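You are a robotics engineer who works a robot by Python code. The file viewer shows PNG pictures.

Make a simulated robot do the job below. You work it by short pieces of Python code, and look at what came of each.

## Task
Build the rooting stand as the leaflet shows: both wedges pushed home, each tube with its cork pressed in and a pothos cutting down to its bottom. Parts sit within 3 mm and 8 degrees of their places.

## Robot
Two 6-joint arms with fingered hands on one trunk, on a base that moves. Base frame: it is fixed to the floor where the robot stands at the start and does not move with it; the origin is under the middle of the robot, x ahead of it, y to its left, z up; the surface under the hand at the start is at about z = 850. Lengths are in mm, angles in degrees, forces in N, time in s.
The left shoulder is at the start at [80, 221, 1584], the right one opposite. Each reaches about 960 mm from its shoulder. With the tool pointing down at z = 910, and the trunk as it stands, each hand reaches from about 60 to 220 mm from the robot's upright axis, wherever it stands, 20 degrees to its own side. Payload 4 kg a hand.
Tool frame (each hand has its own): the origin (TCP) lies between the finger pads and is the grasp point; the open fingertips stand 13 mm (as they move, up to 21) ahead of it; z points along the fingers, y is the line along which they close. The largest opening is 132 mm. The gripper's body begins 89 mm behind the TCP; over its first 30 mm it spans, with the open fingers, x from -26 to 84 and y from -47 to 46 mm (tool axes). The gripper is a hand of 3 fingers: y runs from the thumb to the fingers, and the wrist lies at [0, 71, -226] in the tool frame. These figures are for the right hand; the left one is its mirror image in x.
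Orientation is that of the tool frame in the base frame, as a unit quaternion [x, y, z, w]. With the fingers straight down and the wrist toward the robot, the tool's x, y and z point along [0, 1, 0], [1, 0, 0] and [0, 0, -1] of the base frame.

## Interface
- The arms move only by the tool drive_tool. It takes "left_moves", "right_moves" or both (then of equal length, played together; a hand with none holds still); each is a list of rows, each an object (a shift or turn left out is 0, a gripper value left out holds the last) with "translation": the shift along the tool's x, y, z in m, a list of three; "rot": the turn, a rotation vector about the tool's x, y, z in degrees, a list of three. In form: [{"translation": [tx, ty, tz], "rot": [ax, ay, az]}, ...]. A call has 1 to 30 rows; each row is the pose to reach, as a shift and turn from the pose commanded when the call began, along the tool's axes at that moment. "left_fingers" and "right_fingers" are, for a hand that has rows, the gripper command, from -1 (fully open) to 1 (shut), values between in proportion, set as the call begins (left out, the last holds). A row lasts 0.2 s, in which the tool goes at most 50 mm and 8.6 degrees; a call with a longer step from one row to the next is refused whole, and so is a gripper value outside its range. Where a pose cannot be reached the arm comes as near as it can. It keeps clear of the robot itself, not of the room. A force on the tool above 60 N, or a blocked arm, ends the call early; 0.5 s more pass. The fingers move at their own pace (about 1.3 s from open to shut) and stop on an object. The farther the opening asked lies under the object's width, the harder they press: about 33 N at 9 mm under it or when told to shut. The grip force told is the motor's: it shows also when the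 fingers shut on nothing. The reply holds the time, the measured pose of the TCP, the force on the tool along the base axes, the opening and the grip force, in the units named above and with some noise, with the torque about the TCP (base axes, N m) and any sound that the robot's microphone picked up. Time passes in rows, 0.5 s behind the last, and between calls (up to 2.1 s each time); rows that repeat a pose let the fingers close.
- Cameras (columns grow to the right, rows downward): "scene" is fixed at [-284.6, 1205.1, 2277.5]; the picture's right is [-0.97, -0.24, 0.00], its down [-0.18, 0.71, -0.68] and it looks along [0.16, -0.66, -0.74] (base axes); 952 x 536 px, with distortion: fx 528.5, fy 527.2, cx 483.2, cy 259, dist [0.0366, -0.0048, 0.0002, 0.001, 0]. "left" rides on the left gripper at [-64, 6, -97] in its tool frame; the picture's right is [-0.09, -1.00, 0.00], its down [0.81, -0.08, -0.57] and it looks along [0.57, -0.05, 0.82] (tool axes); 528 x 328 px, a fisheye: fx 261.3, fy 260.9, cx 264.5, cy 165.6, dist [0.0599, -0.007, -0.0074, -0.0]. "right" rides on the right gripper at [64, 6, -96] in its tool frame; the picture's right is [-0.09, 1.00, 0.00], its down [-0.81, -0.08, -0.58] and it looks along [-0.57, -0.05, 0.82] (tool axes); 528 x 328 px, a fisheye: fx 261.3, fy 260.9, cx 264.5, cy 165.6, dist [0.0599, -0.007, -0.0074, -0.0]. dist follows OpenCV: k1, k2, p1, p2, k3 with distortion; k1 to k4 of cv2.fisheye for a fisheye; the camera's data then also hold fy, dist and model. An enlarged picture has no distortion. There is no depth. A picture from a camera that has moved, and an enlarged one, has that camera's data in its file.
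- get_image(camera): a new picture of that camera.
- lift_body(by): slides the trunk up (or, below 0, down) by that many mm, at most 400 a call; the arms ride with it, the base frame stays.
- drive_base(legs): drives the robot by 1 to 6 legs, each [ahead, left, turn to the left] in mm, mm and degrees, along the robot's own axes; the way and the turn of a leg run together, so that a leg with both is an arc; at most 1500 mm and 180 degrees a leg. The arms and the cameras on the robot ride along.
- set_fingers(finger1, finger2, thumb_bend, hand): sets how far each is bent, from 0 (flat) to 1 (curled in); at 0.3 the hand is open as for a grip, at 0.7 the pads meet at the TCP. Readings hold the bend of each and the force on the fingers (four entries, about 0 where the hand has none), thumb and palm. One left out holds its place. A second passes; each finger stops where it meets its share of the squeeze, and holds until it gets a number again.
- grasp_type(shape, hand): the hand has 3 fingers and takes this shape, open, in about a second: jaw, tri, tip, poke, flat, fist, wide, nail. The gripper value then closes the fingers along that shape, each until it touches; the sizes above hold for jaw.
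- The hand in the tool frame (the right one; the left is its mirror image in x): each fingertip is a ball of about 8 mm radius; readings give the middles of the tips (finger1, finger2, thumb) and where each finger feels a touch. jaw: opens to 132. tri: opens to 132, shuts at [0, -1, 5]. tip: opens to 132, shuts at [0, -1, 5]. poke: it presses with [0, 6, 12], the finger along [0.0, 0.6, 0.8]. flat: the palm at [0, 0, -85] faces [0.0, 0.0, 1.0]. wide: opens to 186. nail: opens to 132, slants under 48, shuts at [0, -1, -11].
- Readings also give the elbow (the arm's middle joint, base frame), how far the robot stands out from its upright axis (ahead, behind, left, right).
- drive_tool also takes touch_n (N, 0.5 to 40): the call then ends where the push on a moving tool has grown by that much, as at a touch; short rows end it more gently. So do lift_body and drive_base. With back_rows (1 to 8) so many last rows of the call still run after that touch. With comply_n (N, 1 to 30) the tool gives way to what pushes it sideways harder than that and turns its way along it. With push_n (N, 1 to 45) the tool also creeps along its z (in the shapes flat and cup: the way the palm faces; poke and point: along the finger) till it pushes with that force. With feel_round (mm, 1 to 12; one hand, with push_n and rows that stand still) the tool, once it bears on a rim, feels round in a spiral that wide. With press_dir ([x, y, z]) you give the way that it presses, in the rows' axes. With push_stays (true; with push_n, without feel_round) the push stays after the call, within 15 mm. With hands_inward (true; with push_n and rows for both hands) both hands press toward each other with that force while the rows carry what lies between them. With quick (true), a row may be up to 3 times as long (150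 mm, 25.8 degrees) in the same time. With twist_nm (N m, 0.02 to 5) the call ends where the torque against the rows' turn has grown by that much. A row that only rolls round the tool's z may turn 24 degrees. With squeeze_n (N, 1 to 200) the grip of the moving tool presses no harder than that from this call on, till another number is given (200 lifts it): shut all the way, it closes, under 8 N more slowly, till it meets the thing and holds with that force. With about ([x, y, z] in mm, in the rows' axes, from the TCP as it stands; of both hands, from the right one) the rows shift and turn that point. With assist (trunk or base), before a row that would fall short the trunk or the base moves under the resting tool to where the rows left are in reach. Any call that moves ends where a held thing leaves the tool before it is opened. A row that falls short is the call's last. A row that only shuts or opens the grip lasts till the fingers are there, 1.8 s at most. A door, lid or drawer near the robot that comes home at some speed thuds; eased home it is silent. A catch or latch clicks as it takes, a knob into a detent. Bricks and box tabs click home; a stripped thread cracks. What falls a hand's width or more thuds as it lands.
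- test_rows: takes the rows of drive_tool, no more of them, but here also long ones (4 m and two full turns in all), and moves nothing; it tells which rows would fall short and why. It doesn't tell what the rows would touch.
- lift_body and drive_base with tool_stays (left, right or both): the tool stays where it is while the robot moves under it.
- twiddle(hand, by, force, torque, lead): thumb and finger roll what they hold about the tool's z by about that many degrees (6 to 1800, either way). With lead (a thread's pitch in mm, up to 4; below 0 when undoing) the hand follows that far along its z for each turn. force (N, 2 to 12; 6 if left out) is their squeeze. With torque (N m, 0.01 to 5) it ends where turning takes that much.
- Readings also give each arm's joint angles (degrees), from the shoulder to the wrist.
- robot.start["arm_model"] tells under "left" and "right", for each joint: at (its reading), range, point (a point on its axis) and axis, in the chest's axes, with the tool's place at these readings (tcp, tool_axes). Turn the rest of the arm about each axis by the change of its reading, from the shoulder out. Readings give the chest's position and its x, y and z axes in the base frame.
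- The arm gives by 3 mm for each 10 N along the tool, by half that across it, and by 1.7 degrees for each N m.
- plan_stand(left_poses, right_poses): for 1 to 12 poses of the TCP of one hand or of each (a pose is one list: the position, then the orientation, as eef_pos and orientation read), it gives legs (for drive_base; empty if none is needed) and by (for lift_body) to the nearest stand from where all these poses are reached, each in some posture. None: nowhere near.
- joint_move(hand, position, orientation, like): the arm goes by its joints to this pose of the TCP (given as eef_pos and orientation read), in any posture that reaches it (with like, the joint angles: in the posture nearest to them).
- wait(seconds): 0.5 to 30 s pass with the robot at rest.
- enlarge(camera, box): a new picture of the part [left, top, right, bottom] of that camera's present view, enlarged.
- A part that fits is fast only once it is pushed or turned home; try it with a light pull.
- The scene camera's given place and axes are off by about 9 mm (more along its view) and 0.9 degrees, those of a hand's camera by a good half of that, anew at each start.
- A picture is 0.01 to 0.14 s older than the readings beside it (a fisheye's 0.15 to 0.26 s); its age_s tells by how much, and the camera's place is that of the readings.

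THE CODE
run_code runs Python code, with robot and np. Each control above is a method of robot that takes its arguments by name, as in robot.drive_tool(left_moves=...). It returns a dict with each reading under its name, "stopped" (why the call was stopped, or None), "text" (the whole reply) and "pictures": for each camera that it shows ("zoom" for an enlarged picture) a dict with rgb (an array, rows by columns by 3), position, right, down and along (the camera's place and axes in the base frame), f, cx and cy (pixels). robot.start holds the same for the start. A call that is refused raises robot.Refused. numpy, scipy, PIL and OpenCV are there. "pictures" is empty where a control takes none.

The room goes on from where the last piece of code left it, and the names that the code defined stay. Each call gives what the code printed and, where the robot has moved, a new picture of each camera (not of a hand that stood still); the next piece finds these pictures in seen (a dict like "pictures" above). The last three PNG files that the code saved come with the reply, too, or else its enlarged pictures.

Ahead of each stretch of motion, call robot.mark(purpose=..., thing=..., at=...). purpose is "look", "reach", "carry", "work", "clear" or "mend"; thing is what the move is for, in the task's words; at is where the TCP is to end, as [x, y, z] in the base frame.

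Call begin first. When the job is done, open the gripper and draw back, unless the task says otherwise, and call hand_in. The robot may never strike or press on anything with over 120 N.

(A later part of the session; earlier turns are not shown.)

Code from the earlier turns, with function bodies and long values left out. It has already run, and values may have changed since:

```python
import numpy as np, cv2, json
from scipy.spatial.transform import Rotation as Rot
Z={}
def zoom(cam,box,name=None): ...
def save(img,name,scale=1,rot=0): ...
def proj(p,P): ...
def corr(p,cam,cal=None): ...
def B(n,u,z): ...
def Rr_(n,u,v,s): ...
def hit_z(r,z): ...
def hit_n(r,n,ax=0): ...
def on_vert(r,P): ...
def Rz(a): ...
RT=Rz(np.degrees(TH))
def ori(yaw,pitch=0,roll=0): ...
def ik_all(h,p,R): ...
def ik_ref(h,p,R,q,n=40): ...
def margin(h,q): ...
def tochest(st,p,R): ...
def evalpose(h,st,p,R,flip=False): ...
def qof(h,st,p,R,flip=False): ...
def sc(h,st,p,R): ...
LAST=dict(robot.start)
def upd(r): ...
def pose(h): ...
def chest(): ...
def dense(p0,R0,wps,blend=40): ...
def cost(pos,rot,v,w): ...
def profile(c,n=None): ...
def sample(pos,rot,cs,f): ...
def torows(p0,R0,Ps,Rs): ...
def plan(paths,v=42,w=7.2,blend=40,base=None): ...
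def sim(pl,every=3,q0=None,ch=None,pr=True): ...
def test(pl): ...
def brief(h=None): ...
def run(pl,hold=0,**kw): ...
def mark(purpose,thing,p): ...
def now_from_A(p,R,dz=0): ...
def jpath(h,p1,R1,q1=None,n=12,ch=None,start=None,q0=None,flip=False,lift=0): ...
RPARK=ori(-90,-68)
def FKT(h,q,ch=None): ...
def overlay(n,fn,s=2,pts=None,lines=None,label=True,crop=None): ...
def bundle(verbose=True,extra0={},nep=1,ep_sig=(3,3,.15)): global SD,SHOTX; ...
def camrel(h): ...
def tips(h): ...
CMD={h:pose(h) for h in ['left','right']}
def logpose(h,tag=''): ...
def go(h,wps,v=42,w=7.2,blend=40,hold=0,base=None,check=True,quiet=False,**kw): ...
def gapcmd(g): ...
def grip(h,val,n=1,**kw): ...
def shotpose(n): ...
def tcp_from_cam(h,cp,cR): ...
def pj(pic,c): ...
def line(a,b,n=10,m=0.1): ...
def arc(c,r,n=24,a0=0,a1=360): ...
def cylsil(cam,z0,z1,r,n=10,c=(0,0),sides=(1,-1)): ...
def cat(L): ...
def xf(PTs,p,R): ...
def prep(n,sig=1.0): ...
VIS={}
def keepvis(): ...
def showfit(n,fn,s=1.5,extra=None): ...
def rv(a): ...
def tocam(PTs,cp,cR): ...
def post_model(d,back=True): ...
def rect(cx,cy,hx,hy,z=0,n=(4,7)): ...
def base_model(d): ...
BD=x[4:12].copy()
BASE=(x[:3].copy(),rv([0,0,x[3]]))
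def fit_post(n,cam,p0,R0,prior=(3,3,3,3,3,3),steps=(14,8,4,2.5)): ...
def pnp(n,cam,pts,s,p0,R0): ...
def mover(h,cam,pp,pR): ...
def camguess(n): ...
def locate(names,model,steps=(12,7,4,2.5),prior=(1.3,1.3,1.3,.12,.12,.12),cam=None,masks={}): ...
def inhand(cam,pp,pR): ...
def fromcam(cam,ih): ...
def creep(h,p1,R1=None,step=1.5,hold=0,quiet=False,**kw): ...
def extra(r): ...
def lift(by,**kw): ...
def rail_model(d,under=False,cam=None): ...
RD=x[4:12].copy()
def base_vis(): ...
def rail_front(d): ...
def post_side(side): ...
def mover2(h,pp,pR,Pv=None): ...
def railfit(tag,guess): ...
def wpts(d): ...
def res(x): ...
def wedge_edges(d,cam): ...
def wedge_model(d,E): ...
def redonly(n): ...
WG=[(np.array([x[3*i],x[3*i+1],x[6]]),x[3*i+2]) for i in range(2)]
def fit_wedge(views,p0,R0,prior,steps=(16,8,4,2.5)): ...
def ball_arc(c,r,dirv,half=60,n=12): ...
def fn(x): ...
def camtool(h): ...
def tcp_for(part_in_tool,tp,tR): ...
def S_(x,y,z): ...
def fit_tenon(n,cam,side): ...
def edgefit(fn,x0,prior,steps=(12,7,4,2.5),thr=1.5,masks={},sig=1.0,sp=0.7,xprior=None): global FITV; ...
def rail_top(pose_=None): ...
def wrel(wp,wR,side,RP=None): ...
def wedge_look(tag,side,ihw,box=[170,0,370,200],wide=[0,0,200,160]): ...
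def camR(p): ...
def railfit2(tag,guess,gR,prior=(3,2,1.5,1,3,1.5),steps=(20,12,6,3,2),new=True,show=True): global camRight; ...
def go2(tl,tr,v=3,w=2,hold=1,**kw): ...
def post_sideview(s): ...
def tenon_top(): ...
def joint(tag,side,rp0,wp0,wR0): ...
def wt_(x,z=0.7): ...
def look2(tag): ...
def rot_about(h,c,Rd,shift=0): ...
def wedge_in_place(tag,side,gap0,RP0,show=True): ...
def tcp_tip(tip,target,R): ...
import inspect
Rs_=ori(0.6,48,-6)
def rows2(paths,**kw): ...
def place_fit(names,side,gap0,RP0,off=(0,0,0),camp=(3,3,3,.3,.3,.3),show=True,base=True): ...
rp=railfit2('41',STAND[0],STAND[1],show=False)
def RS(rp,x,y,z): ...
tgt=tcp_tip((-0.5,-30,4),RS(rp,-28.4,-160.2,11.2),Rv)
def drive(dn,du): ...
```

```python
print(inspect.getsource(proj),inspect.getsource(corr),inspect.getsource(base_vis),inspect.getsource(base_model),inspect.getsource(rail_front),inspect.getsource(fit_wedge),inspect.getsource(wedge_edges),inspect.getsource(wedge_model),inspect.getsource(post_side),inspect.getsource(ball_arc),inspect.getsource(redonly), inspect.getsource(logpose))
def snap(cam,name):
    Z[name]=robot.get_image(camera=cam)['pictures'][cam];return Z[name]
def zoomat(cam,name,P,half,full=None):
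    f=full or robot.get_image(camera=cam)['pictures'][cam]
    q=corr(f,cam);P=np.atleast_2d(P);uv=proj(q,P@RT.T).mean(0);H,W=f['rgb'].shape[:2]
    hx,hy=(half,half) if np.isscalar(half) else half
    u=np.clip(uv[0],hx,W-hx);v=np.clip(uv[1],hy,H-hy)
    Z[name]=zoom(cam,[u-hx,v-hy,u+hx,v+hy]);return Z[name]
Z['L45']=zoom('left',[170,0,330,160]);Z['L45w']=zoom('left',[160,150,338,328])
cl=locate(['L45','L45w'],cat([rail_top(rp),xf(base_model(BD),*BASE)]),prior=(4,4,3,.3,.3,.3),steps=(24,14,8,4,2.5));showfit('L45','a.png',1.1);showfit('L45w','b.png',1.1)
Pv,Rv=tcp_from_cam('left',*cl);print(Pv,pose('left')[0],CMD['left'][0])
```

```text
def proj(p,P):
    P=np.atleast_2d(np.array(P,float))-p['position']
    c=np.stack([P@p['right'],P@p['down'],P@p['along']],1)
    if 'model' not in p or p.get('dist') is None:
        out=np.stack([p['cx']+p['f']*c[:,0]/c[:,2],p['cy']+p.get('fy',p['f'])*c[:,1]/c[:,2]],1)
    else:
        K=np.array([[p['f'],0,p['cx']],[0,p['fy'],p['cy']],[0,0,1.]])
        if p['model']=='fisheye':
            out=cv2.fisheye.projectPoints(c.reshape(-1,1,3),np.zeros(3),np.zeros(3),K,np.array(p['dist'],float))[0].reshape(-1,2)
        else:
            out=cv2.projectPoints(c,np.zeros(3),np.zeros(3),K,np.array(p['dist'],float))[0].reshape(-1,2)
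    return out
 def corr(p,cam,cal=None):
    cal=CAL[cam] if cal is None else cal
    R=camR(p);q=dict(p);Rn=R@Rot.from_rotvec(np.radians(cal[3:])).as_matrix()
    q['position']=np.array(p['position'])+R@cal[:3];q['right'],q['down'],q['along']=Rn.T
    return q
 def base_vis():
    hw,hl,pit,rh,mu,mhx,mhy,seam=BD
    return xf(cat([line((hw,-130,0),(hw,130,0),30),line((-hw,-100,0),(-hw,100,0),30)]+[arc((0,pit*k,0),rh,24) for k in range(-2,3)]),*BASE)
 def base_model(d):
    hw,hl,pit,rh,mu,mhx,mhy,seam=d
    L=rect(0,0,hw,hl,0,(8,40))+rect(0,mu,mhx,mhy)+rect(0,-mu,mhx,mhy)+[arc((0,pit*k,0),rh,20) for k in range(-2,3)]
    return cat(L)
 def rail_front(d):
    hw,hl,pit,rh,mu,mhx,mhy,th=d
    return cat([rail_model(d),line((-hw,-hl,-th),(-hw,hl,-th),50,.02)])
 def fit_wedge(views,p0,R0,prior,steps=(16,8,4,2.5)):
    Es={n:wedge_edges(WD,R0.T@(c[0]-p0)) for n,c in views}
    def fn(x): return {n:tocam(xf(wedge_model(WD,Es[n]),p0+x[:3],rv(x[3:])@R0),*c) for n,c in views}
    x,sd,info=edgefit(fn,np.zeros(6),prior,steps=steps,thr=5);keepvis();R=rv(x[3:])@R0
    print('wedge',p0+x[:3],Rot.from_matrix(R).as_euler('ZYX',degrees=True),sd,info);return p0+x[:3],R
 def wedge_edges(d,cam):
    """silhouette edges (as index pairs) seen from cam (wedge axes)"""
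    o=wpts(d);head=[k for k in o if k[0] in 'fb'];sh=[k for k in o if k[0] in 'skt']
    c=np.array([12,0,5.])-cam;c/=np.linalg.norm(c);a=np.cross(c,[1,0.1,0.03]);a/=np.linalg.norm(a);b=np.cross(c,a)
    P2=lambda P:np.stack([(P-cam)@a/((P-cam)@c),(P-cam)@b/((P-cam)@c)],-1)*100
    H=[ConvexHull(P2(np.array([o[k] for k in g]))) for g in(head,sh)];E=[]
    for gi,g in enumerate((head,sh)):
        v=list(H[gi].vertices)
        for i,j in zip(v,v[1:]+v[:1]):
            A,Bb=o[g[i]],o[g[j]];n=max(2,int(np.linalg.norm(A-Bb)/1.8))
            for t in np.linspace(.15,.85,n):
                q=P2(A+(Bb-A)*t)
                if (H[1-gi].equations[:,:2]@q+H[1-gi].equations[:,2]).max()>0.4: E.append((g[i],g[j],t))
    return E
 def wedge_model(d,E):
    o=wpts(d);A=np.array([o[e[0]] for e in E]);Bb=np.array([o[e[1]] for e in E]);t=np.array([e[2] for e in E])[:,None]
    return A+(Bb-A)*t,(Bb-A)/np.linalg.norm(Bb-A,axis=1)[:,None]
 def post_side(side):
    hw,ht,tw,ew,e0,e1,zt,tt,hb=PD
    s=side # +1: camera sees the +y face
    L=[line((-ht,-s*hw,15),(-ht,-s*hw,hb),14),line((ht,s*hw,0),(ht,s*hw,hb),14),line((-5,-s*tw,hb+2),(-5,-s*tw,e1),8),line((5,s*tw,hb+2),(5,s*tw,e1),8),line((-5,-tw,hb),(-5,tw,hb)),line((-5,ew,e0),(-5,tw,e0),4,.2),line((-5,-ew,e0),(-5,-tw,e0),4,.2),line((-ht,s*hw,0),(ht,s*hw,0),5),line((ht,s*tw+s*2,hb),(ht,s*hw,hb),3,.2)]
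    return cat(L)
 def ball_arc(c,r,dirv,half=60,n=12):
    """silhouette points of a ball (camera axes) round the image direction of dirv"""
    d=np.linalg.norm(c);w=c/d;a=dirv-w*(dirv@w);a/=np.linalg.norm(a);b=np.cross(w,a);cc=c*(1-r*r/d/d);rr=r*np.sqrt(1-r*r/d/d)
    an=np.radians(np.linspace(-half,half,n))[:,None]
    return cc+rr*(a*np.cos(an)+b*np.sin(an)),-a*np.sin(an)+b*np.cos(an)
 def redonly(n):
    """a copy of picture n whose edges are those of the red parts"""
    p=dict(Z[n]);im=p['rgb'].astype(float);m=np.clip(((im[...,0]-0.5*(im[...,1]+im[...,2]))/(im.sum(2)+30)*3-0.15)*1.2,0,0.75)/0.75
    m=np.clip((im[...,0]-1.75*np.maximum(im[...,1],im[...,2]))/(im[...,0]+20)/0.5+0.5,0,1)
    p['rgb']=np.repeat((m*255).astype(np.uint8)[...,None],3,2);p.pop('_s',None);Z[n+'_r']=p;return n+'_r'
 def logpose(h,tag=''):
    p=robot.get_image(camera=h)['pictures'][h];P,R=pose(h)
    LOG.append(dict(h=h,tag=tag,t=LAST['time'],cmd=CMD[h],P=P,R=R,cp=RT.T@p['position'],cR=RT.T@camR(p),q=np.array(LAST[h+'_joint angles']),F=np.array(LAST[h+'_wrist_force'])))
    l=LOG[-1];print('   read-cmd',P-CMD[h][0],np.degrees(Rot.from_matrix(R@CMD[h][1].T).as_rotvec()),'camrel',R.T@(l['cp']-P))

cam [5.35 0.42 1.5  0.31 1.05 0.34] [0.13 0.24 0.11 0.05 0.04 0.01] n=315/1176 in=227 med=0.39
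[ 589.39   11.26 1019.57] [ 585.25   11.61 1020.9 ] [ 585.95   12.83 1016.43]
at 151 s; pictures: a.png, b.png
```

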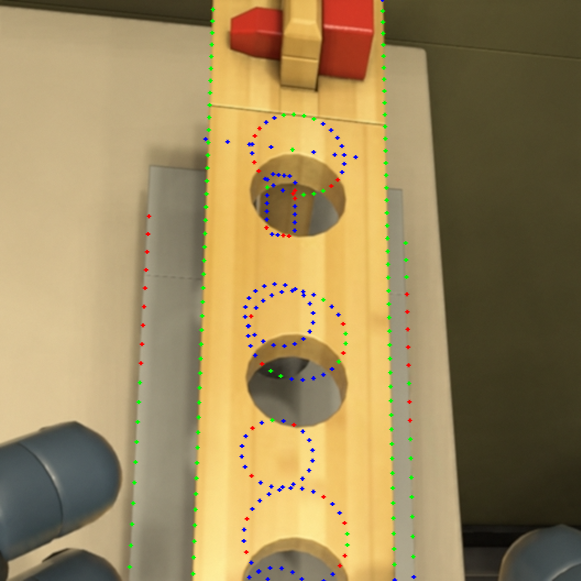

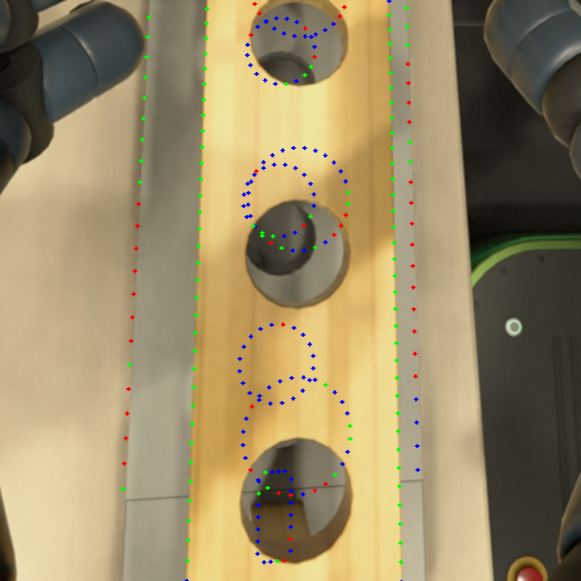

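```python
print(Z['L45'].get('age_s'), LAST['chest axes'])
r=upd(robot.wait(seconds=1.0));brief();print(chest()[0],LAST['robot x, y, heading'],LAST['chest axes'])
Z['L45']=zoom('left',[170,0,330,160]);Z['L45w']=zoom('left',[160,150,338,328])
print(camguess('L45')[0],cl[0])
```

```text
0.224 [[0.9805, -0.1963, -0.0013], [0.1963, 0.9805, -0.0054], [0.0023, 0.005, 1.0]]
left t152.0 p [ 586.07    5.55 1018.2 ] y [ 1.   -0.06 -0.07] z [-0.09 -0.74 -0.67] F [ 0.88 -0.33  0.2 ] gap 62.1 gf 0.1 q [-36.9  44.7  28.1  58.5 -95.9   9.6]
right t152.0 p [462.33 161.37 986.4 ] y [-0. -1. -0.] z [ 0.93 -0.   -0.37] F [ 0.06 -0.29  0.2 ] gap 35.1 gf 0.0 q [ -1.5 -44.1 109.2  94.6 -38.5  -5.3]
[ 113.05  309.04 1542.4 ] [170.5, 282.4, -11.2] [[0.9806, -0.1962, -0.0013], [0.1962, 0.9806, 0.0019], [0.0009, -0.0021, 1.0]]
[ 598.98   33.64 1139.05] [ 603.85   42.08 1141.95]
at 152 s; pictures: scene, right, left, 371_zoom.png, 372_zoom.png
```

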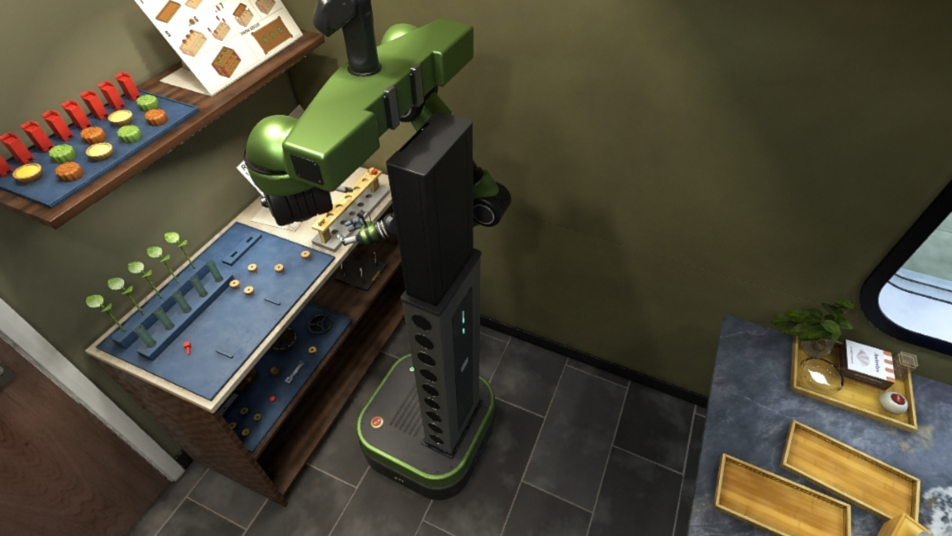

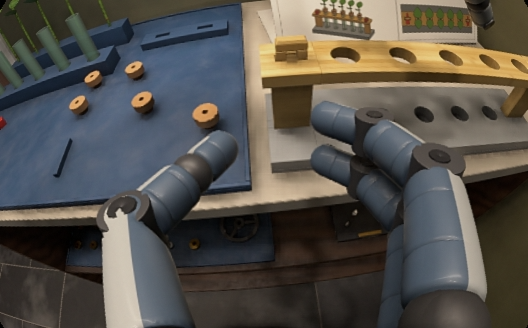

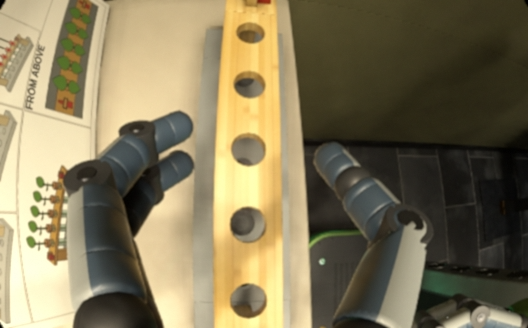

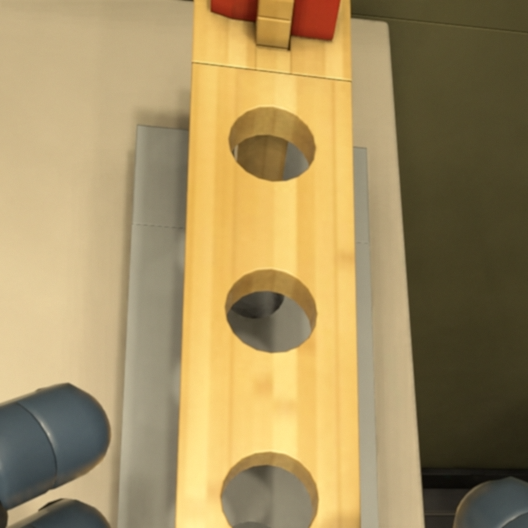

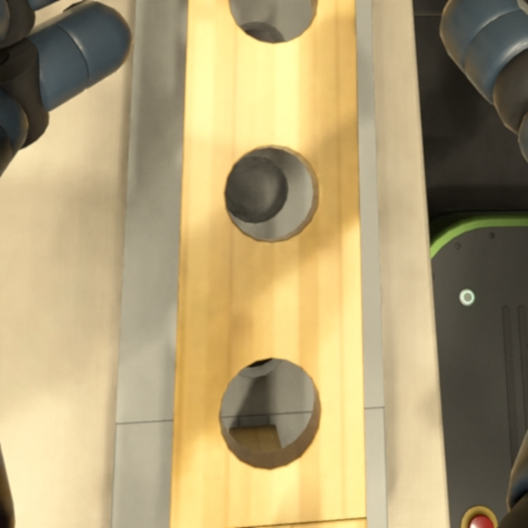

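```python
cl=locate(['L45','L45w'],cat([rail_top(rp),xf(cat([line((50.03,-186,0),(50.03,186,0),60),line((-50.03,-186,0),(-50.03,186,0),60)]),*BASE)]),prior=(4,4,3,.3,.3,.3),steps=(24,14,8,4,2.5));showfit('L45w','b.png',1.1);VIS.clear()
Pv,Rv=tcp_from_cam('left',*cl);print(Pv,pose('left')[0],CMD['left'][0])
CMD['left']=((Pv+pose('left')[0])/2,Rs_.copy());CMD['right']=(pose('right')[0],RPARK.copy())
print(np.degrees(Rot.from_matrix(pose('left')[1]@Rs_.T).as_rotvec()),np.degrees(Rot.from_matrix(pose('right')[1]@RPARK.T).as_rotvec()))
Rp=ori(25.1,0,6)
hc=WG[0][0]+[0,0,12.8]
Pp=hc-Rp@np.array([5.8,0,4.6]);print('pick tcp',Pp)
prew=Pp+[0,0,30]
WL=[(np.array([610,200,1025.]),ori(8,25,22),120),(np.array([655,520,985.]),ori(18,5,25),120),(prew+[-8,-25,22],ori(24,0,12),30),(prew,Rp)]
RPARK2=ori(-90,-86);PARK2=np.array([458,160,948.])
pl=plan({'left':WL,'right':[(PARK2,RPARK2)]},base=CMD);sim(pl,2);test(pl)
```

```text
cam [ 4.48  4.81  0.66 -0.03  0.9   0.27] [0.11 0.19 0.1  0.05 0.03 0.01] n=414/936 in=290 med=0.59
[ 589.31    7.74 1017.27] [ 586.07    5.55 1018.2 ] [ 585.95   12.83 1016.43]
[-0.04 -0.17  0.28] [ 0.04 -0.37 -0.09]
pick tcp [686.59 688.86 874.34]
l 0 [ 589   20 1018] q [-36  41  36  57 -97  14] m17 e0.0 dq7 el [ 410  369 1285] wr [ 673  180 1170]
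l 2 [ 596   81 1021] q [ -34   27   66   50 -101   29] m14 e0.0 dq13 el [ 355  418 1225] wr [ 640  228 1201]
l 4 [ 605  152 1022] q [ -32   17   84   40 -103   38] m12 e0.0 dq8 el [ 313  453 1197] wr [ 606  273 1225]
l 6 [ 615  232 1019] q [ -27   11   94   31 -106   41] m9 e0.0 dq4 el [ 285  480 1183] wr [ 587  323 1236]
l 8 [ 626  312 1011] q [ -21    8   98   26 -110   37] m5 e0.0 dq3 el [ 272  498 1178] wr [ 590  379 1235]
l 10 [ 637  391 1001] q [ -13    7   98   21 -114   32] m1 e0.0 dq3 el [ 269  512 1176] wr [ 600  437 1230]
l 12 [648 471 991] q [  -5    7   97   15 -116   25] m0 e0.0 dq4 el [ 273  523 1176] wr [ 612  495 1223]
l 14 [660 548 972] q [   4   11   89   10 -117   18] m-1 e0.0 dq4 el [ 295  537 1182] wr [ 637  559 1207]
l 16 [672 623 943] q [  12   19   74    7 -116   12] m-1 e0.0 dq8 el [ 340  562 1200] wr [ 676  632 1179]
l 18 [684 681 911] q [  17   32   48    4 -111    8] m3 e0.0 dq14 el [ 406  599 1245] wr [ 720  698 1144]
l 19 [687 689 904] q [  18   36   39    4 -109    7] m6 e0.0 dq8 el [ 425  608 1262] wr [ 729  709 1136]
left rows 20 min margin -1.9 max step 16.9
r 0 [462 161 986] q [ -1 -44 109  94 -39  -4] m22 e0.0 dq0 el [ -43   82 1244] wr [ 253   91 1069]
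r 2 [462 161 982] q [ -1 -43 107  98 -39 -10] m22 e0.0 dq3 el [ -41   83 1242] wr [ 250   90 1058]
r 4 [461 161 977] q [ -1 -43 105 103 -40 -16] m23 e0.0 dq2 el [ -38   83 1240] wr [ 247   90 1046]
r 6 [461 161 973] q [ -1 -42 102 107 -41 -22] m24 e0.0 dq2 el [ -34   84 1237] wr [ 244   90 1035]
r 8 [460 161 969] q [ -1 -41  99 111 -42 -27] m24 e0.0 dq2 el [ -30   84 1234] wr [ 241   90 1023]
r 10 [460 161 965] q [ -1 -40  97 114 -44 -32] m25 e0.0 dq2 el [ -26   85 1231] wr [ 239   90 1011]
r 12 [459 160 961] q [ -1 -39  94 118 -46 -37] m26 e0.0 dq2 el [ -20   86 1228] wr [237  90 999]
r 14 [459 160 956] q [ -1 -38  91 121 -48 -41] m27 e0.0 dq2 el [ -15   86 1224] wr [236  90 987]
r 16 [458 160 952] q [  0 -37  88 123 -50 -46] m28 e0.0 dq2 el [  -8   87 1220] wr [234  89 975]
r 18 [458 160 949] q [  0 -36  85 125 -52 -49] m29 e0.0 dq1 el [  -2   88 1216] wr [233  89 965]
r 19 [458 160 948] q [  0 -36  85 126 -52 -49] m30 e0.0 dq0 el [  -1   88 1216] wr [233  89 964]
right rows 20 min margin 22.3 max step 3.0
left hand would fall short: row 14, 15, 16, 17, 18, 19, 20 (row 14: joint 5 at its end (1 is at the shoulder); short by 31.0 mm and 2.0 degrees; another posture of the arm reaches the last pose; with assist the robot looks for a place from which the rows are in reach)
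left fingertips at the last pose, as now bent (base frame): [[846.0, 537.0, 902.0], [840.0, 561.0, 902.0], [767.0, 530.0, 895.0]]
right fingertips at the last pose, as now bent (base frame): [[482.0, 41.0, 958.0], [480.0, 41.0, 934.0], [490.0, 92.0, 946.0]]
at 152 s; pictures: scene, b.png
```

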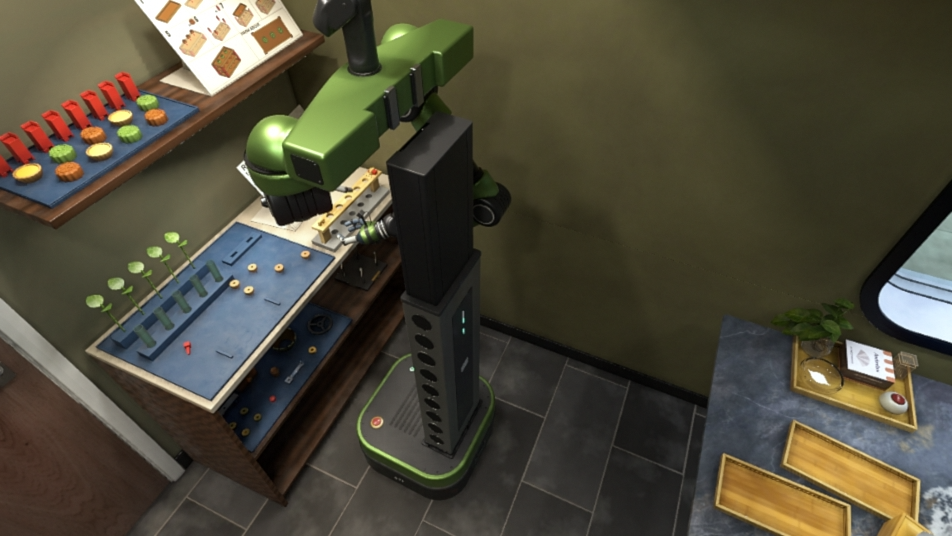

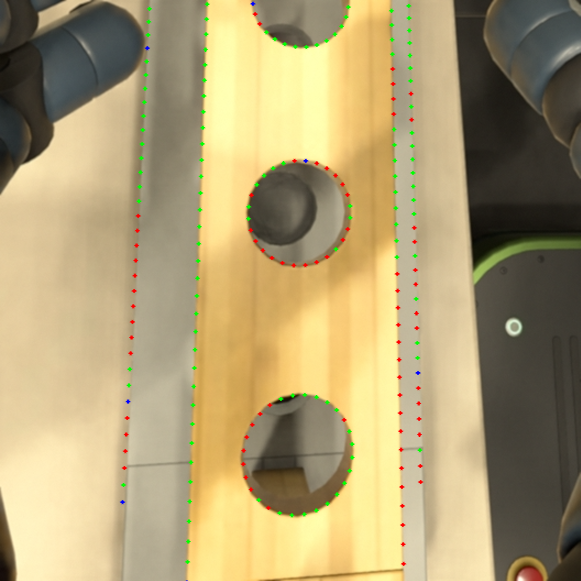

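```python
WL=[(np.array([612,200,1018.]),ori(8,25,24),120),(np.array([662,520,955.]),ori(18,5,28),120),(prew+[-5,-22,10],ori(24,0,13),30),(prew,Rp)]
pl=plan({'left':WL,'right':[(PARK2,RPARK2)]},base=CMD);q=sim(pl,3)
def tested(pl):
    kw={}
    for h,(p0,R0,Ps,Rs) in pl.items():
        k=np.unique(np.linspace(0,len(Ps)-1,min(30,len(Ps))).round().astype(int));kw[h+'_moves']=torows(p0,R0,Ps[k],Rs[k])
    t=robot.test_rows(**kw)['text']
    ok='every row is in reach' in t
    if not ok: print(t)
    return ok
if tested(pl):
    mark('reach','left wedge',prew)
    r=go2(WL,[(PARK2,RPARK2)],v=42,w=7.2,hold=3,left_fingers=gapcmd(34))
    print(LAST['left_fingertips'])
```

```text
l 0 [ 589   19 1018] q [-36  41  36  57 -97  13] m17 e0.0 dq7 el [ 410  369 1286] wr [ 673  180 1170]
l 3 [ 601  112 1018] q [ -33   21   75   45 -100   34] m14 e0.0 dq9 el [ 332  436 1208] wr [ 620  248 1210]
l 6 [ 617  229 1010] q [ -28   11   93   30 -103   40] m12 e0.0 dq4 el [ 281  480 1182] wr [ 581  319 1226]
l 9 [635 349 989] q [ -18    6   96   22 -107   34] m8 e0.0 dq3 el [ 263  506 1175] wr [ 589  403 1214]
l 12 [654 468 965] q [  -6    6   94   13 -109   24] m6 e0.0 dq4 el [ 265  523 1175] wr [ 607  489 1196]
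l 15 [671 587 936] q [   8   14   80    8 -111   14] m3 e0.0 dq6 el [ 312  547 1188] wr [ 653  593 1172]
l 18 [685 683 907] q [  18   32   46    4 -110    8] m4 e0.0 dq13 el [ 409  600 1247] wr [ 721  699 1140]
l 19 [687 689 904] q [  18   36   39    4 -109    7] m6 e0.0 dq6 el [ 425  608 1262] wr [ 729  709 1136]
left rows 20 min margin 2.9 max step 16.8
r 0 [462 161 986] q [ -1 -44 109  94 -39  -4] m22 e0.0 dq0 el [ -43   82 1244] wr [ 253   91 1069]
r 3 [462 161 980] q [ -1 -43 106 100 -39 -13] m23 e0.0 dq2 el [ -40   83 1241] wr [ 248   90 1052]
r 6 [461 161 973] q [ -1 -42 102 107 -41 -22] m24 e0.0 dq2 el [ -34   84 1237] wr [ 244   90 1035]
r 9 [460 161 967] q [ -1 -41  98 113 -43 -30] m25 e0.0 dq2 el [ -28   85 1233] wr [ 240   90 1017]
r 12 [459 160 961] q [ -1 -39  94 118 -46 -37] m26 e0.0 dq2 el [ -20   86 1228] wr [237  90 999]
r 15 [459 160 954] q [  0 -38  90 122 -49 -43] m28 e0.0 dq2 el [ -11   87 1222] wr [235  89 981]
r 18 [458 160 949] q [  0 -36  85 125 -52 -49] m29 e0.0 dq1 el [  -2   88 1216] wr [233  89 965]
r 19 [458 160 948] q [  0 -36  85 126 -52 -49] m30 e0.0 dq0 el [  -1   88 1216] wr [233  89 964]
right rows 20 min margin 22.3 max step 3.0
left t158.0 p [683.25 688.74 902.7 ] y [0.9  0.43 0.11] z [ 0.1   0.04 -0.99] F [ 0.78  0.16 -1.1 ] gap 33.9 gf 0.1 q [  18.2   32.9   44.2    4.5 -110.6    7.3]
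right t158.0 p [458.66 160.32 945.8 ] y [-0. -1.  0.] z [ 1.   -0.   -0.06] F [-0.77  0.25 -0.4 ] gap 35.1 gf 0.1 q [  1.6 -35.9  84.1 125.1 -53.9 -50.2]
[[-12.0, 24.6, 4.5], [12.5, 24.8, 4.8], [-0.4, -26.7, 4.1]]
at 158 s; pictures: scene, right, left
```

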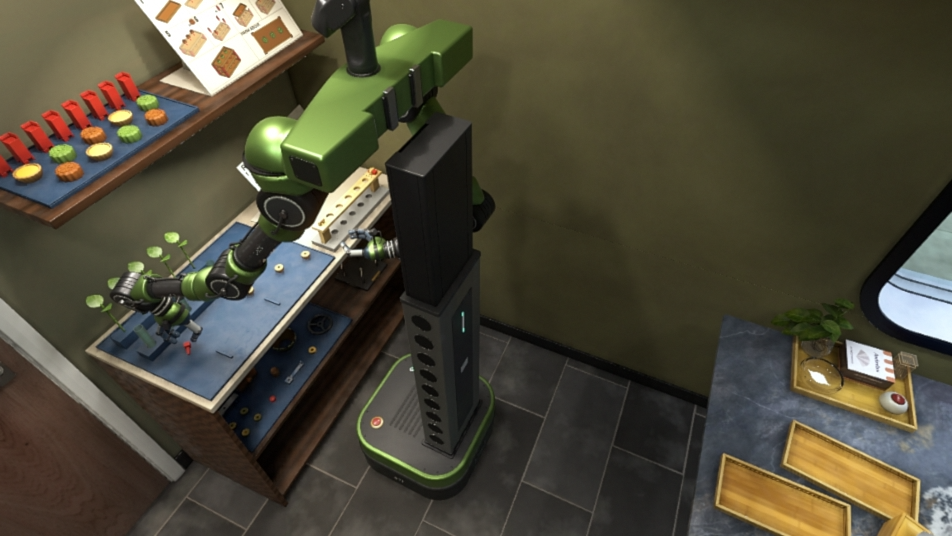

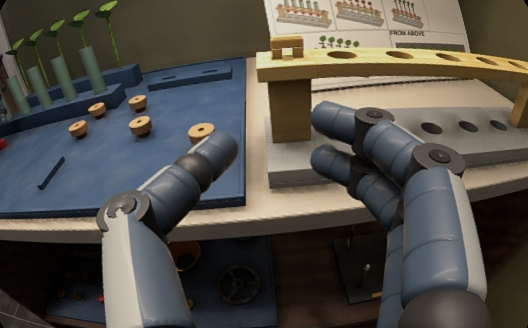

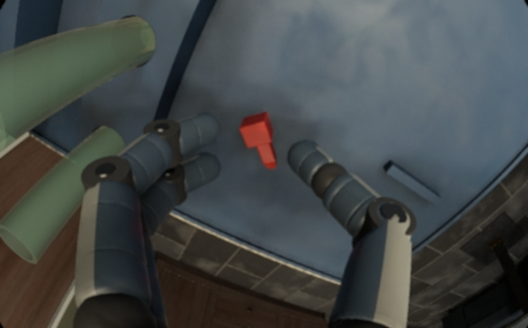

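```python
Z['L46']=zoom('left',[215,95,305,185]);Z['L46w']=zoom('left',[0,0,328,328])
cam=camguess('L46');wR0=rv([0,0,139.1])
wp,wR=fit_wedge([('L46',cam)],WG[0][0],wR0,[4,4,4,.3,.3,3],steps=(40,24,14,8,4,2.5));showfit('L46','a.png',1.4);VIS.clear()
Pv,Rv=tcp_from_cam('left',*cam);print(Pv,pose('left')[0],CMD['left'][0]);print('in tool',Rv.T@(wp-Pv),Rv.T@wR[:,0])
save(Z['L46w'],'b.png',1.4)
```

```text
wedge [684.27 693.91 855.53] [139.12  -0.01   0.38] [0.04 0.09 0.19 0.17 0.17 0.09] n=61/61 in=60 med=0.27
[683.68 690.17 900.49] [683.25 688.74 902.7 ] [686.59 688.86 904.34]
in tool [ 3.37 -2.61 44.92] [ 0.92 -0.4  -0.05]
at 158 s; pictures: a.png, b.png
```

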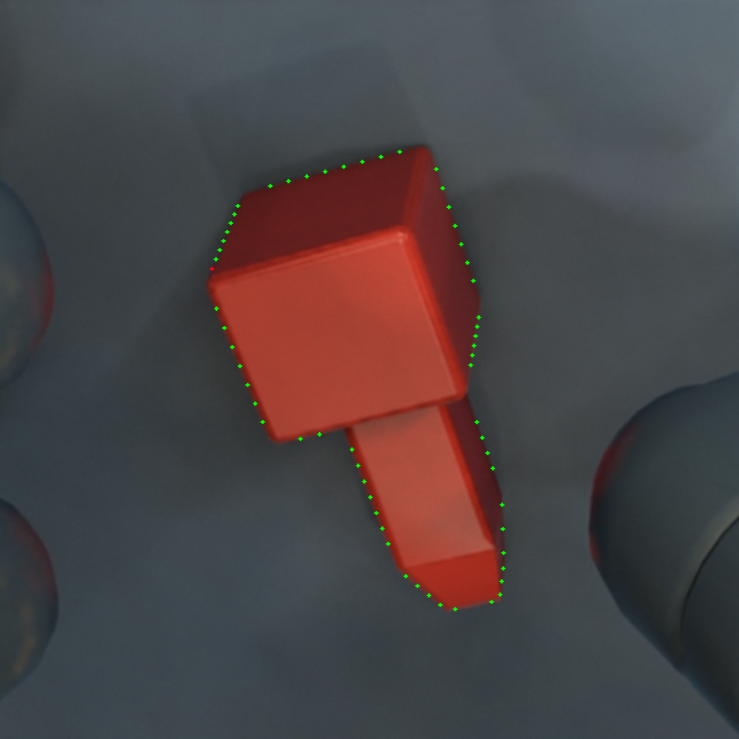

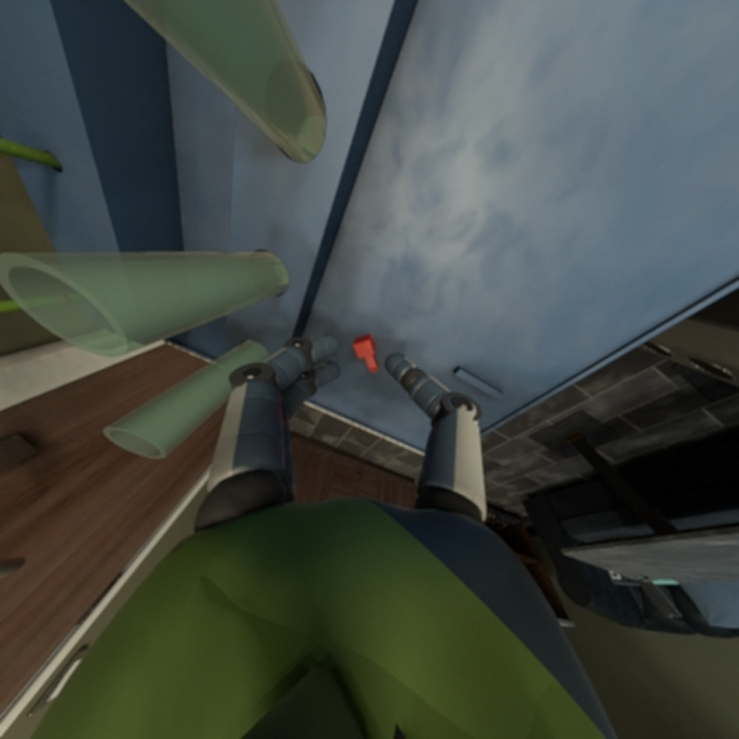

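```python
tg=wp+wR@[-0.3,0,13.2]-Rv@np.array([5.9,0,4.6]);d=tg-Pv;print(d,evalpose('left',(113,309,0,chest()[0][2]),pose('left')[0]+d,pose('left')[1]))
mark('reach','left wedge',tg)
r=go('left',[(CMD['left'][0]+d,CMD['left'][1])],v=9,hold=2)
Z['L47']=zoom('left',[210,115,320,225]);cam=camguess('L47')
wp1,wR1=fit_wedge([('L47',cam)],wp,wR,[3,3,3,.3,.3,2],steps=(30,16,8,4,2.5));showfit('L47','a.png',1.4);VIS.clear()
Pv,Rv=tcp_from_cam('left',*cam)
for nm,t in zip(['f1','f2','th','f2 shut','th shut'],LAST['left_fingertips']+[[12.3,13.4,5],[-.5,-13.4,4]]): print(nm,wR1.T@(Pv+Rv@np.array(t)-wp1))
print(LAST['left_finger forces'])
```

```text
[  2.96  -1.9  -27.16] m  13 D 711 q[  19   37   31    4 -102    6] el[ 431  611 1269] wr[ 719  708 1107]
left t159.6 p [684.84 685.9  876.5 ] y [0.9  0.43 0.11] z [ 0.1   0.04 -0.99] F [ 0.71 -0.47  2.2 ] gap 34.4 gf 0.0 q [  17.9   37.2   31.7    4.5 -102.6    7. ]
   read-cmd [-4.7  -1.07 -0.68] [-0.27 -0.22  0.27] camrel [-61.89   6.1  -96.13]
wedge [684.18 697.9  855.71] [139.1   -0.02   0.5 ] [0.05 0.11 0.17 0.17 0.18 0.09] n=61/61 in=59 med=0.23
f1 [-27.25 -12.87  16.59]
f2 [ -4.92 -22.96  16.27]
th [ 3.92 29.15 11.15]
f2 shut [ -0.55 -12.53  14.78]
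th shut [-1.49 17.1  12.76]
[0.0, 0.1, 0.0, 0.1, 2.4, 0.0]
at 160 s; pictures: scene, left, a.png
```

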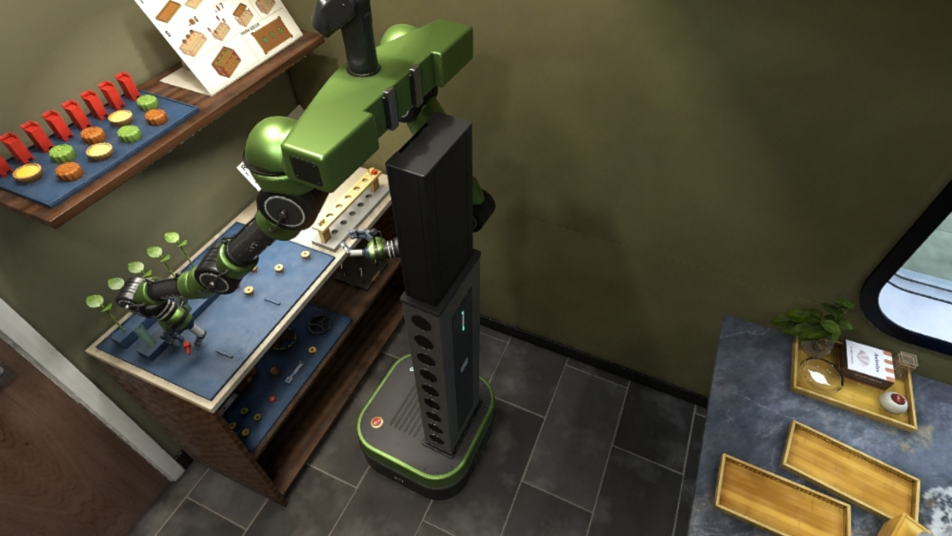

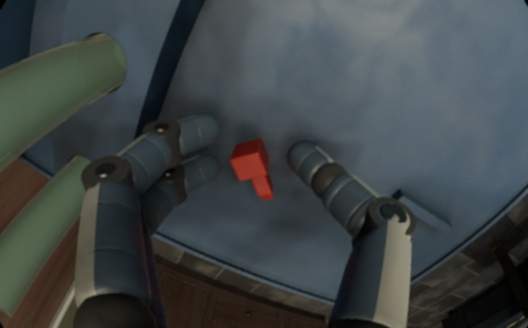

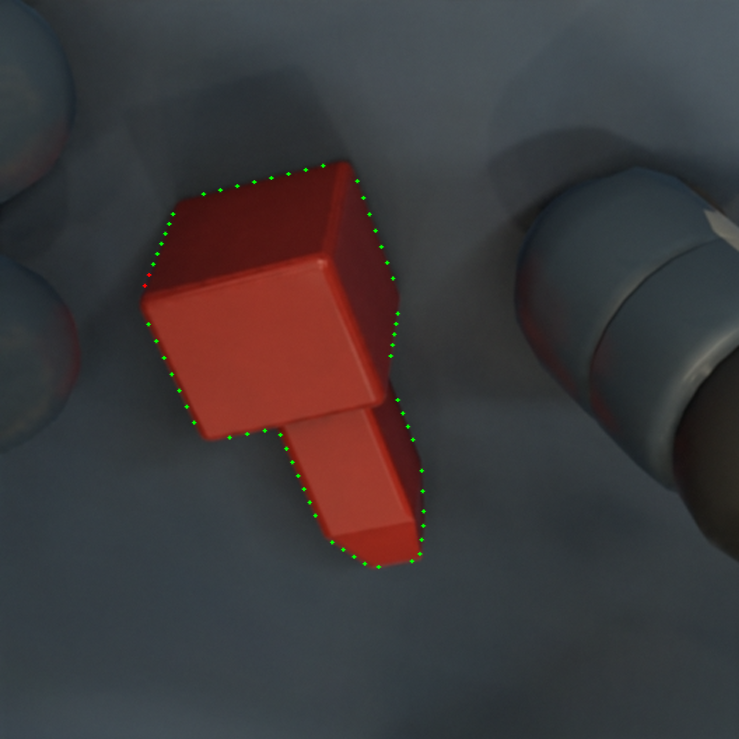

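```python
p0,R0=CMD['left'];p1=p0+np.array([1.2,1.5,-0.3])
r=rows2({'left':[(p1,R0)]*6},left_fingers=1,squeeze_n=14);brief('left');print(LAST['left_fingertips'],LAST['left_finger forces'],LAST.get('left_touch'))
Z['L48']=zoom('left',[210,115,320,225]);cam=camguess('L48');save(Z['L48'],'b.png',1.4)
```

```text
left t161.5 p [686.33 687.62 876.1 ] y [0.9  0.43 0.11] z [ 0.1   0.04 -0.99] F [-0.37 -0.69 -0.8 ] gap 6.7 gf 14.2 q [  18.    37.6   30.9    4.4 -102.1    6.8]
[[-12.5, 5.1, 5.4], [10.8, 16.1, 5.4], [0.6, -11.0, 4.0]] [0.1, 2.7, 0.0, 0.0, 2.7, 0.0] [None, [8.8, 9.8, 5.6], [2.5, -5.0, 4.7]]
at 161 s; pictures: scene, left, b.png
```

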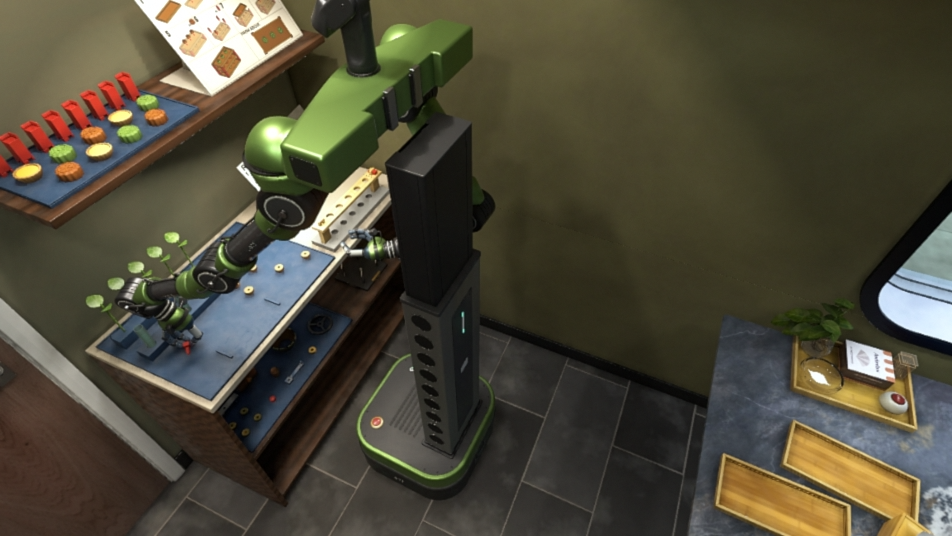

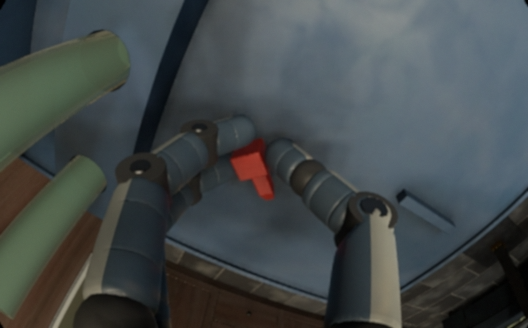

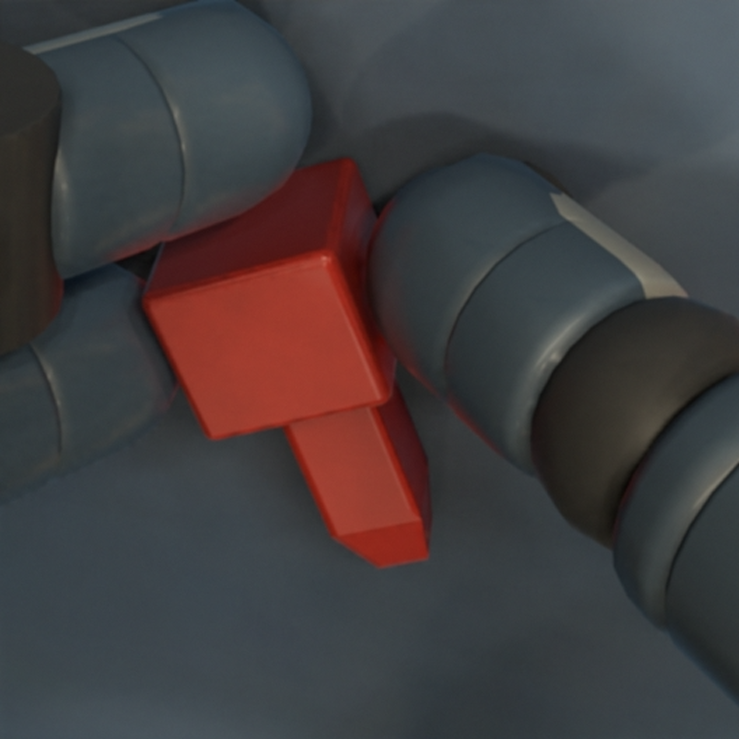

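```python
wp2,wR2=fit_wedge([('L48',cam)],wp1+(cam[0]-camguess('L47')[0])-[1.2,1.5,-.5],wR1,[2,2,1,.3,.3,2],steps=(12,8,4,2.5));showfit('L48','a.png',1.2);VIS.clear()
Pv,Rv=tcp_from_cam('left',*cam);ihw=(Rv.T@(wp2-Pv),Rv.T@wR2);print(ihw[0],ihw[1][:,0])
ihc=inhand(cam,wp2,wR2)
# rail as the right camera now sees it
Z['R48a']=zoom('right',[240,10,400,170]);Z['R48b']=zoom('right',[368,20,528,180])
def bvis2(): 
    hw,hl,pit,rh,mu,mhx,mhy,seam=BD
    return xf(cat([line((hw,-130,0),(hw,120,0),30),line((-hw,-140,0),(-hw,30,0),24),line((-hw,150,0),(-hw,186,0),8),line((-hw,hl,0),(hw,hl,0),14)]+[arc((0,pit*k,0),rh,24) for k in range(-2,1)]),*BASE)
camRight=locate(['R48a','R48b'],bvis2(),prior=(3,3,2,.2,.2,.2),steps=(24,14,8,4,2.5));
def railfit3(names,guess,gR,cam,prior=(3,2,1.5,1,3,1.5),steps=(20,12,6,3,2)):
    def fn(x): return {n:tocam(xf(rail_front(RD),guess+x[:3],rv(x[3:])@gR),*cam) for n in names}
    x,sd,info=edgefit(fn,np.zeros(6),prior,steps=steps);keepvis();R=rv(x[3:])@gR;print('rail',guess+x[:3],np.degrees(Rot.from_matrix(R@BASE[1].T).as_rotvec()),info);return guess+x[:3],R
rp=railfit3(['R48a','R48b'],*rp,camRight);showfit('R48a','b.png',1.4);showfit('R48b','c.png',1.2);VIS.clear()
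pI,RI=tcp_for(ihw,RS(rp,-46.6,160.4,7),rp[1]);print(pI,RI)
p0,R0=CMD['left']
WL=[(p0+[-3,-3,28],ori(24,0,9),18),(np.array([650,560,950.]),ori(-5,0,30),100),(np.array([575,330,990.]),ori(-62,0,33),100),(pI+[-4,35,14],ori(-105,0,15),30),(pI,RI)]
pl=plan({'left':WL},base=CMD);q=sim(pl,2);print(tested(pl))
```

```text
wedge [684.47 696.33 855.1 ] [139.58  -0.21   0.5 ] [0.07 0.16 0.23 0.21 0.2  0.11] n=45/61 in=36 med=0.34
[ 7.41 -0.31 18.12] [ 0.91 -0.41 -0.05]
cam [-1.7   0.2  -1.31  0.03 -0.13 -0.14] [0.42 0.46 0.46 0.06 0.08 0.09] n=144/296 in=132 med=0.09
rail [584.4  -15.79 950.44] [-0.06  0.02 -0.43] n=287/580 in=275 med=0.24
[531.47 149.09 975.37] [[ 0.91 -0.4  -0.05]
 [-0.41 -0.91 -0.1 ]
 [-0.01  0.11 -0.99]]
l 0 [689 687 893] q [  17   35   39    4 -106    7] m9 e0.0 dq7 el [ 422  607 1258] wr [ 725  703 1126]
l 2 [675 643 920] q [  13   20   68    2 -112    1] m2 e0.0 dq11 el [ 348  571 1205] wr [ 679  649 1156]
l 4 [659 591 938] q [   8   10   85   -1 -111   -6] m4 e0.0 dq7 el [ 290  548 1182] wr [ 631  595 1173]
l 6 [642 534 953] q [   2    4   95   -2 -109  -14] m6 e0.0 dq4 el [ 250  535 1172] wr [ 594  546 1185]
l 8 [623 476 965] q [  -5    1  100   -3 -109  -22] m6 e0.0 dq4 el [ 231  530 1170] wr [ 573  501 1194]
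l 10 [603 417 975] q [ -12    0  102   -4 -109  -30] m5 e0.0 dq3 el [ 224  526 1169] wr [ 559  457 1204]
l 12 [585 360 983] q [ -19    1  103   -5 -110  -37] m4 e0.0 dq3 el [ 228  520 1169] wr [ 551  407 1213]
l 14 [568 307 988] q [ -27    4  101   -9 -111  -45] m3 e0.0 dq3 el [ 243  506 1172] wr [ 546  350 1220]
l 16 [552 259 990] q [ -35    8   96  -14 -113  -52] m2 e0.0 dq3 el [ 262  482 1178] wr [ 541  286 1224]
l 18 [537 213 989] q [ -43   14   89  -19 -113  -60] m1 e0.0 dq3 el [ 281  449 1188] wr [ 533  218 1226]
l 20 [529 169 983] q [ -50   21   78  -26 -112  -66] m3 e0.0 dq6 el [ 297  406 1207] wr [ 521  145 1218]
l 22 [531 149 975] q [ -53   25   69  -31 -109  -68] m5 e0.0 dq2 el [ 306  381 1220] wr [ 515  108 1208]
left rows 23 min margin 1.5 max step 17.7
True
at 161 s; pictures: scene, a.png, b.png, c.png
```

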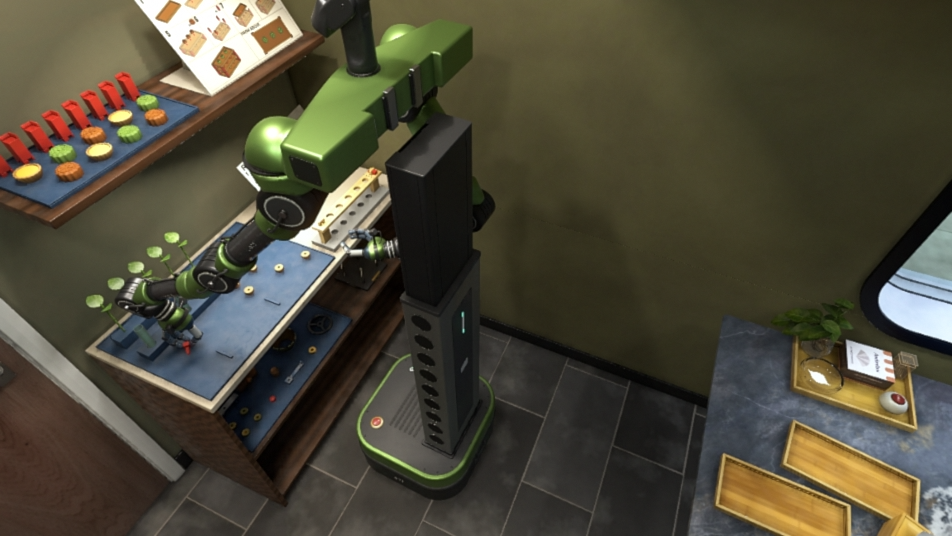

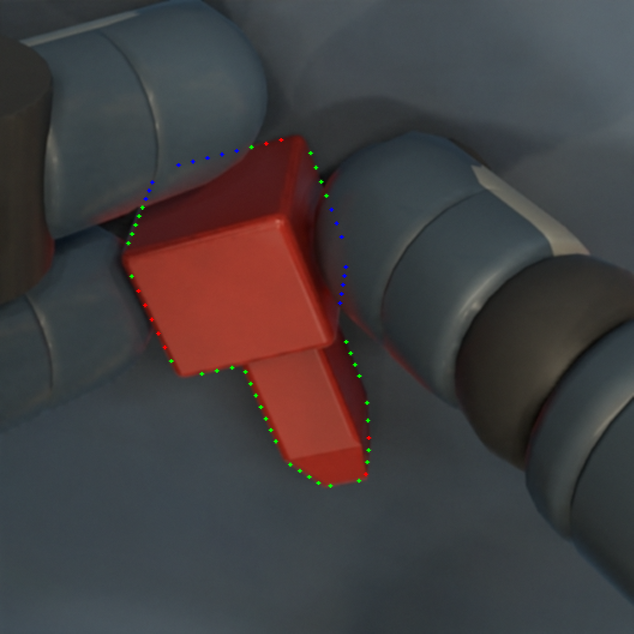

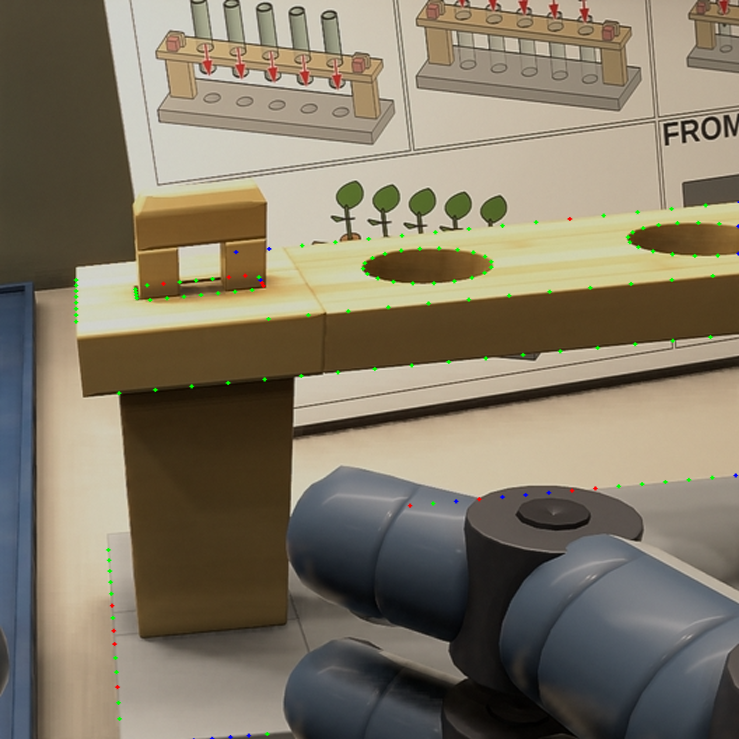

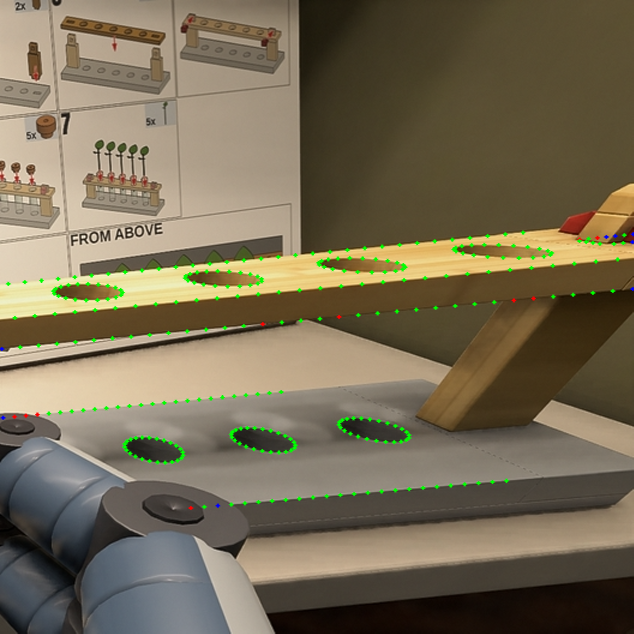

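```python
mark('carry','left wedge',pI)
r=go('left',WL,hold=3);print(LAST['left_fingertips'],LAST['left_finger forces'])
Z['L49']=zoom('left',[205,115,325,235]);Z['L49w']=zoom('left',[60,80,400,328]);Z['R49']=zoom('right',[245,10,335,100])
save(Z['L49'],'a.png',1.3);save(Z['L49w'],'b.png',1.3);save(Z['R49'],'c.png',1.3)
```

```text
left t167.6 p [529.72 146.39 975.6 ] y [-0.4  -0.91  0.12] z [-0.05 -0.11 -0.99] F [-0.14 -0.33  0.1 ] gap 5.0 gf 13.5 q [ -53.    24.3   70.6  -30.5 -110.   -67.5]
   read-cmd [-1.76 -2.7   0.23] [-0.27 -0.11  0.38] camrel [-65.19   6.79 -97.01]
[[-11.7, -0.9, 3.0], [12.6, 14.9, 4.1], [-0.1, -10.0, 3.6]] [0.1, 10.1, 0.1, 0.0, 10.9, 0.0]
at 168 s; pictures: scene, left, a.png, b.png, c.png
```

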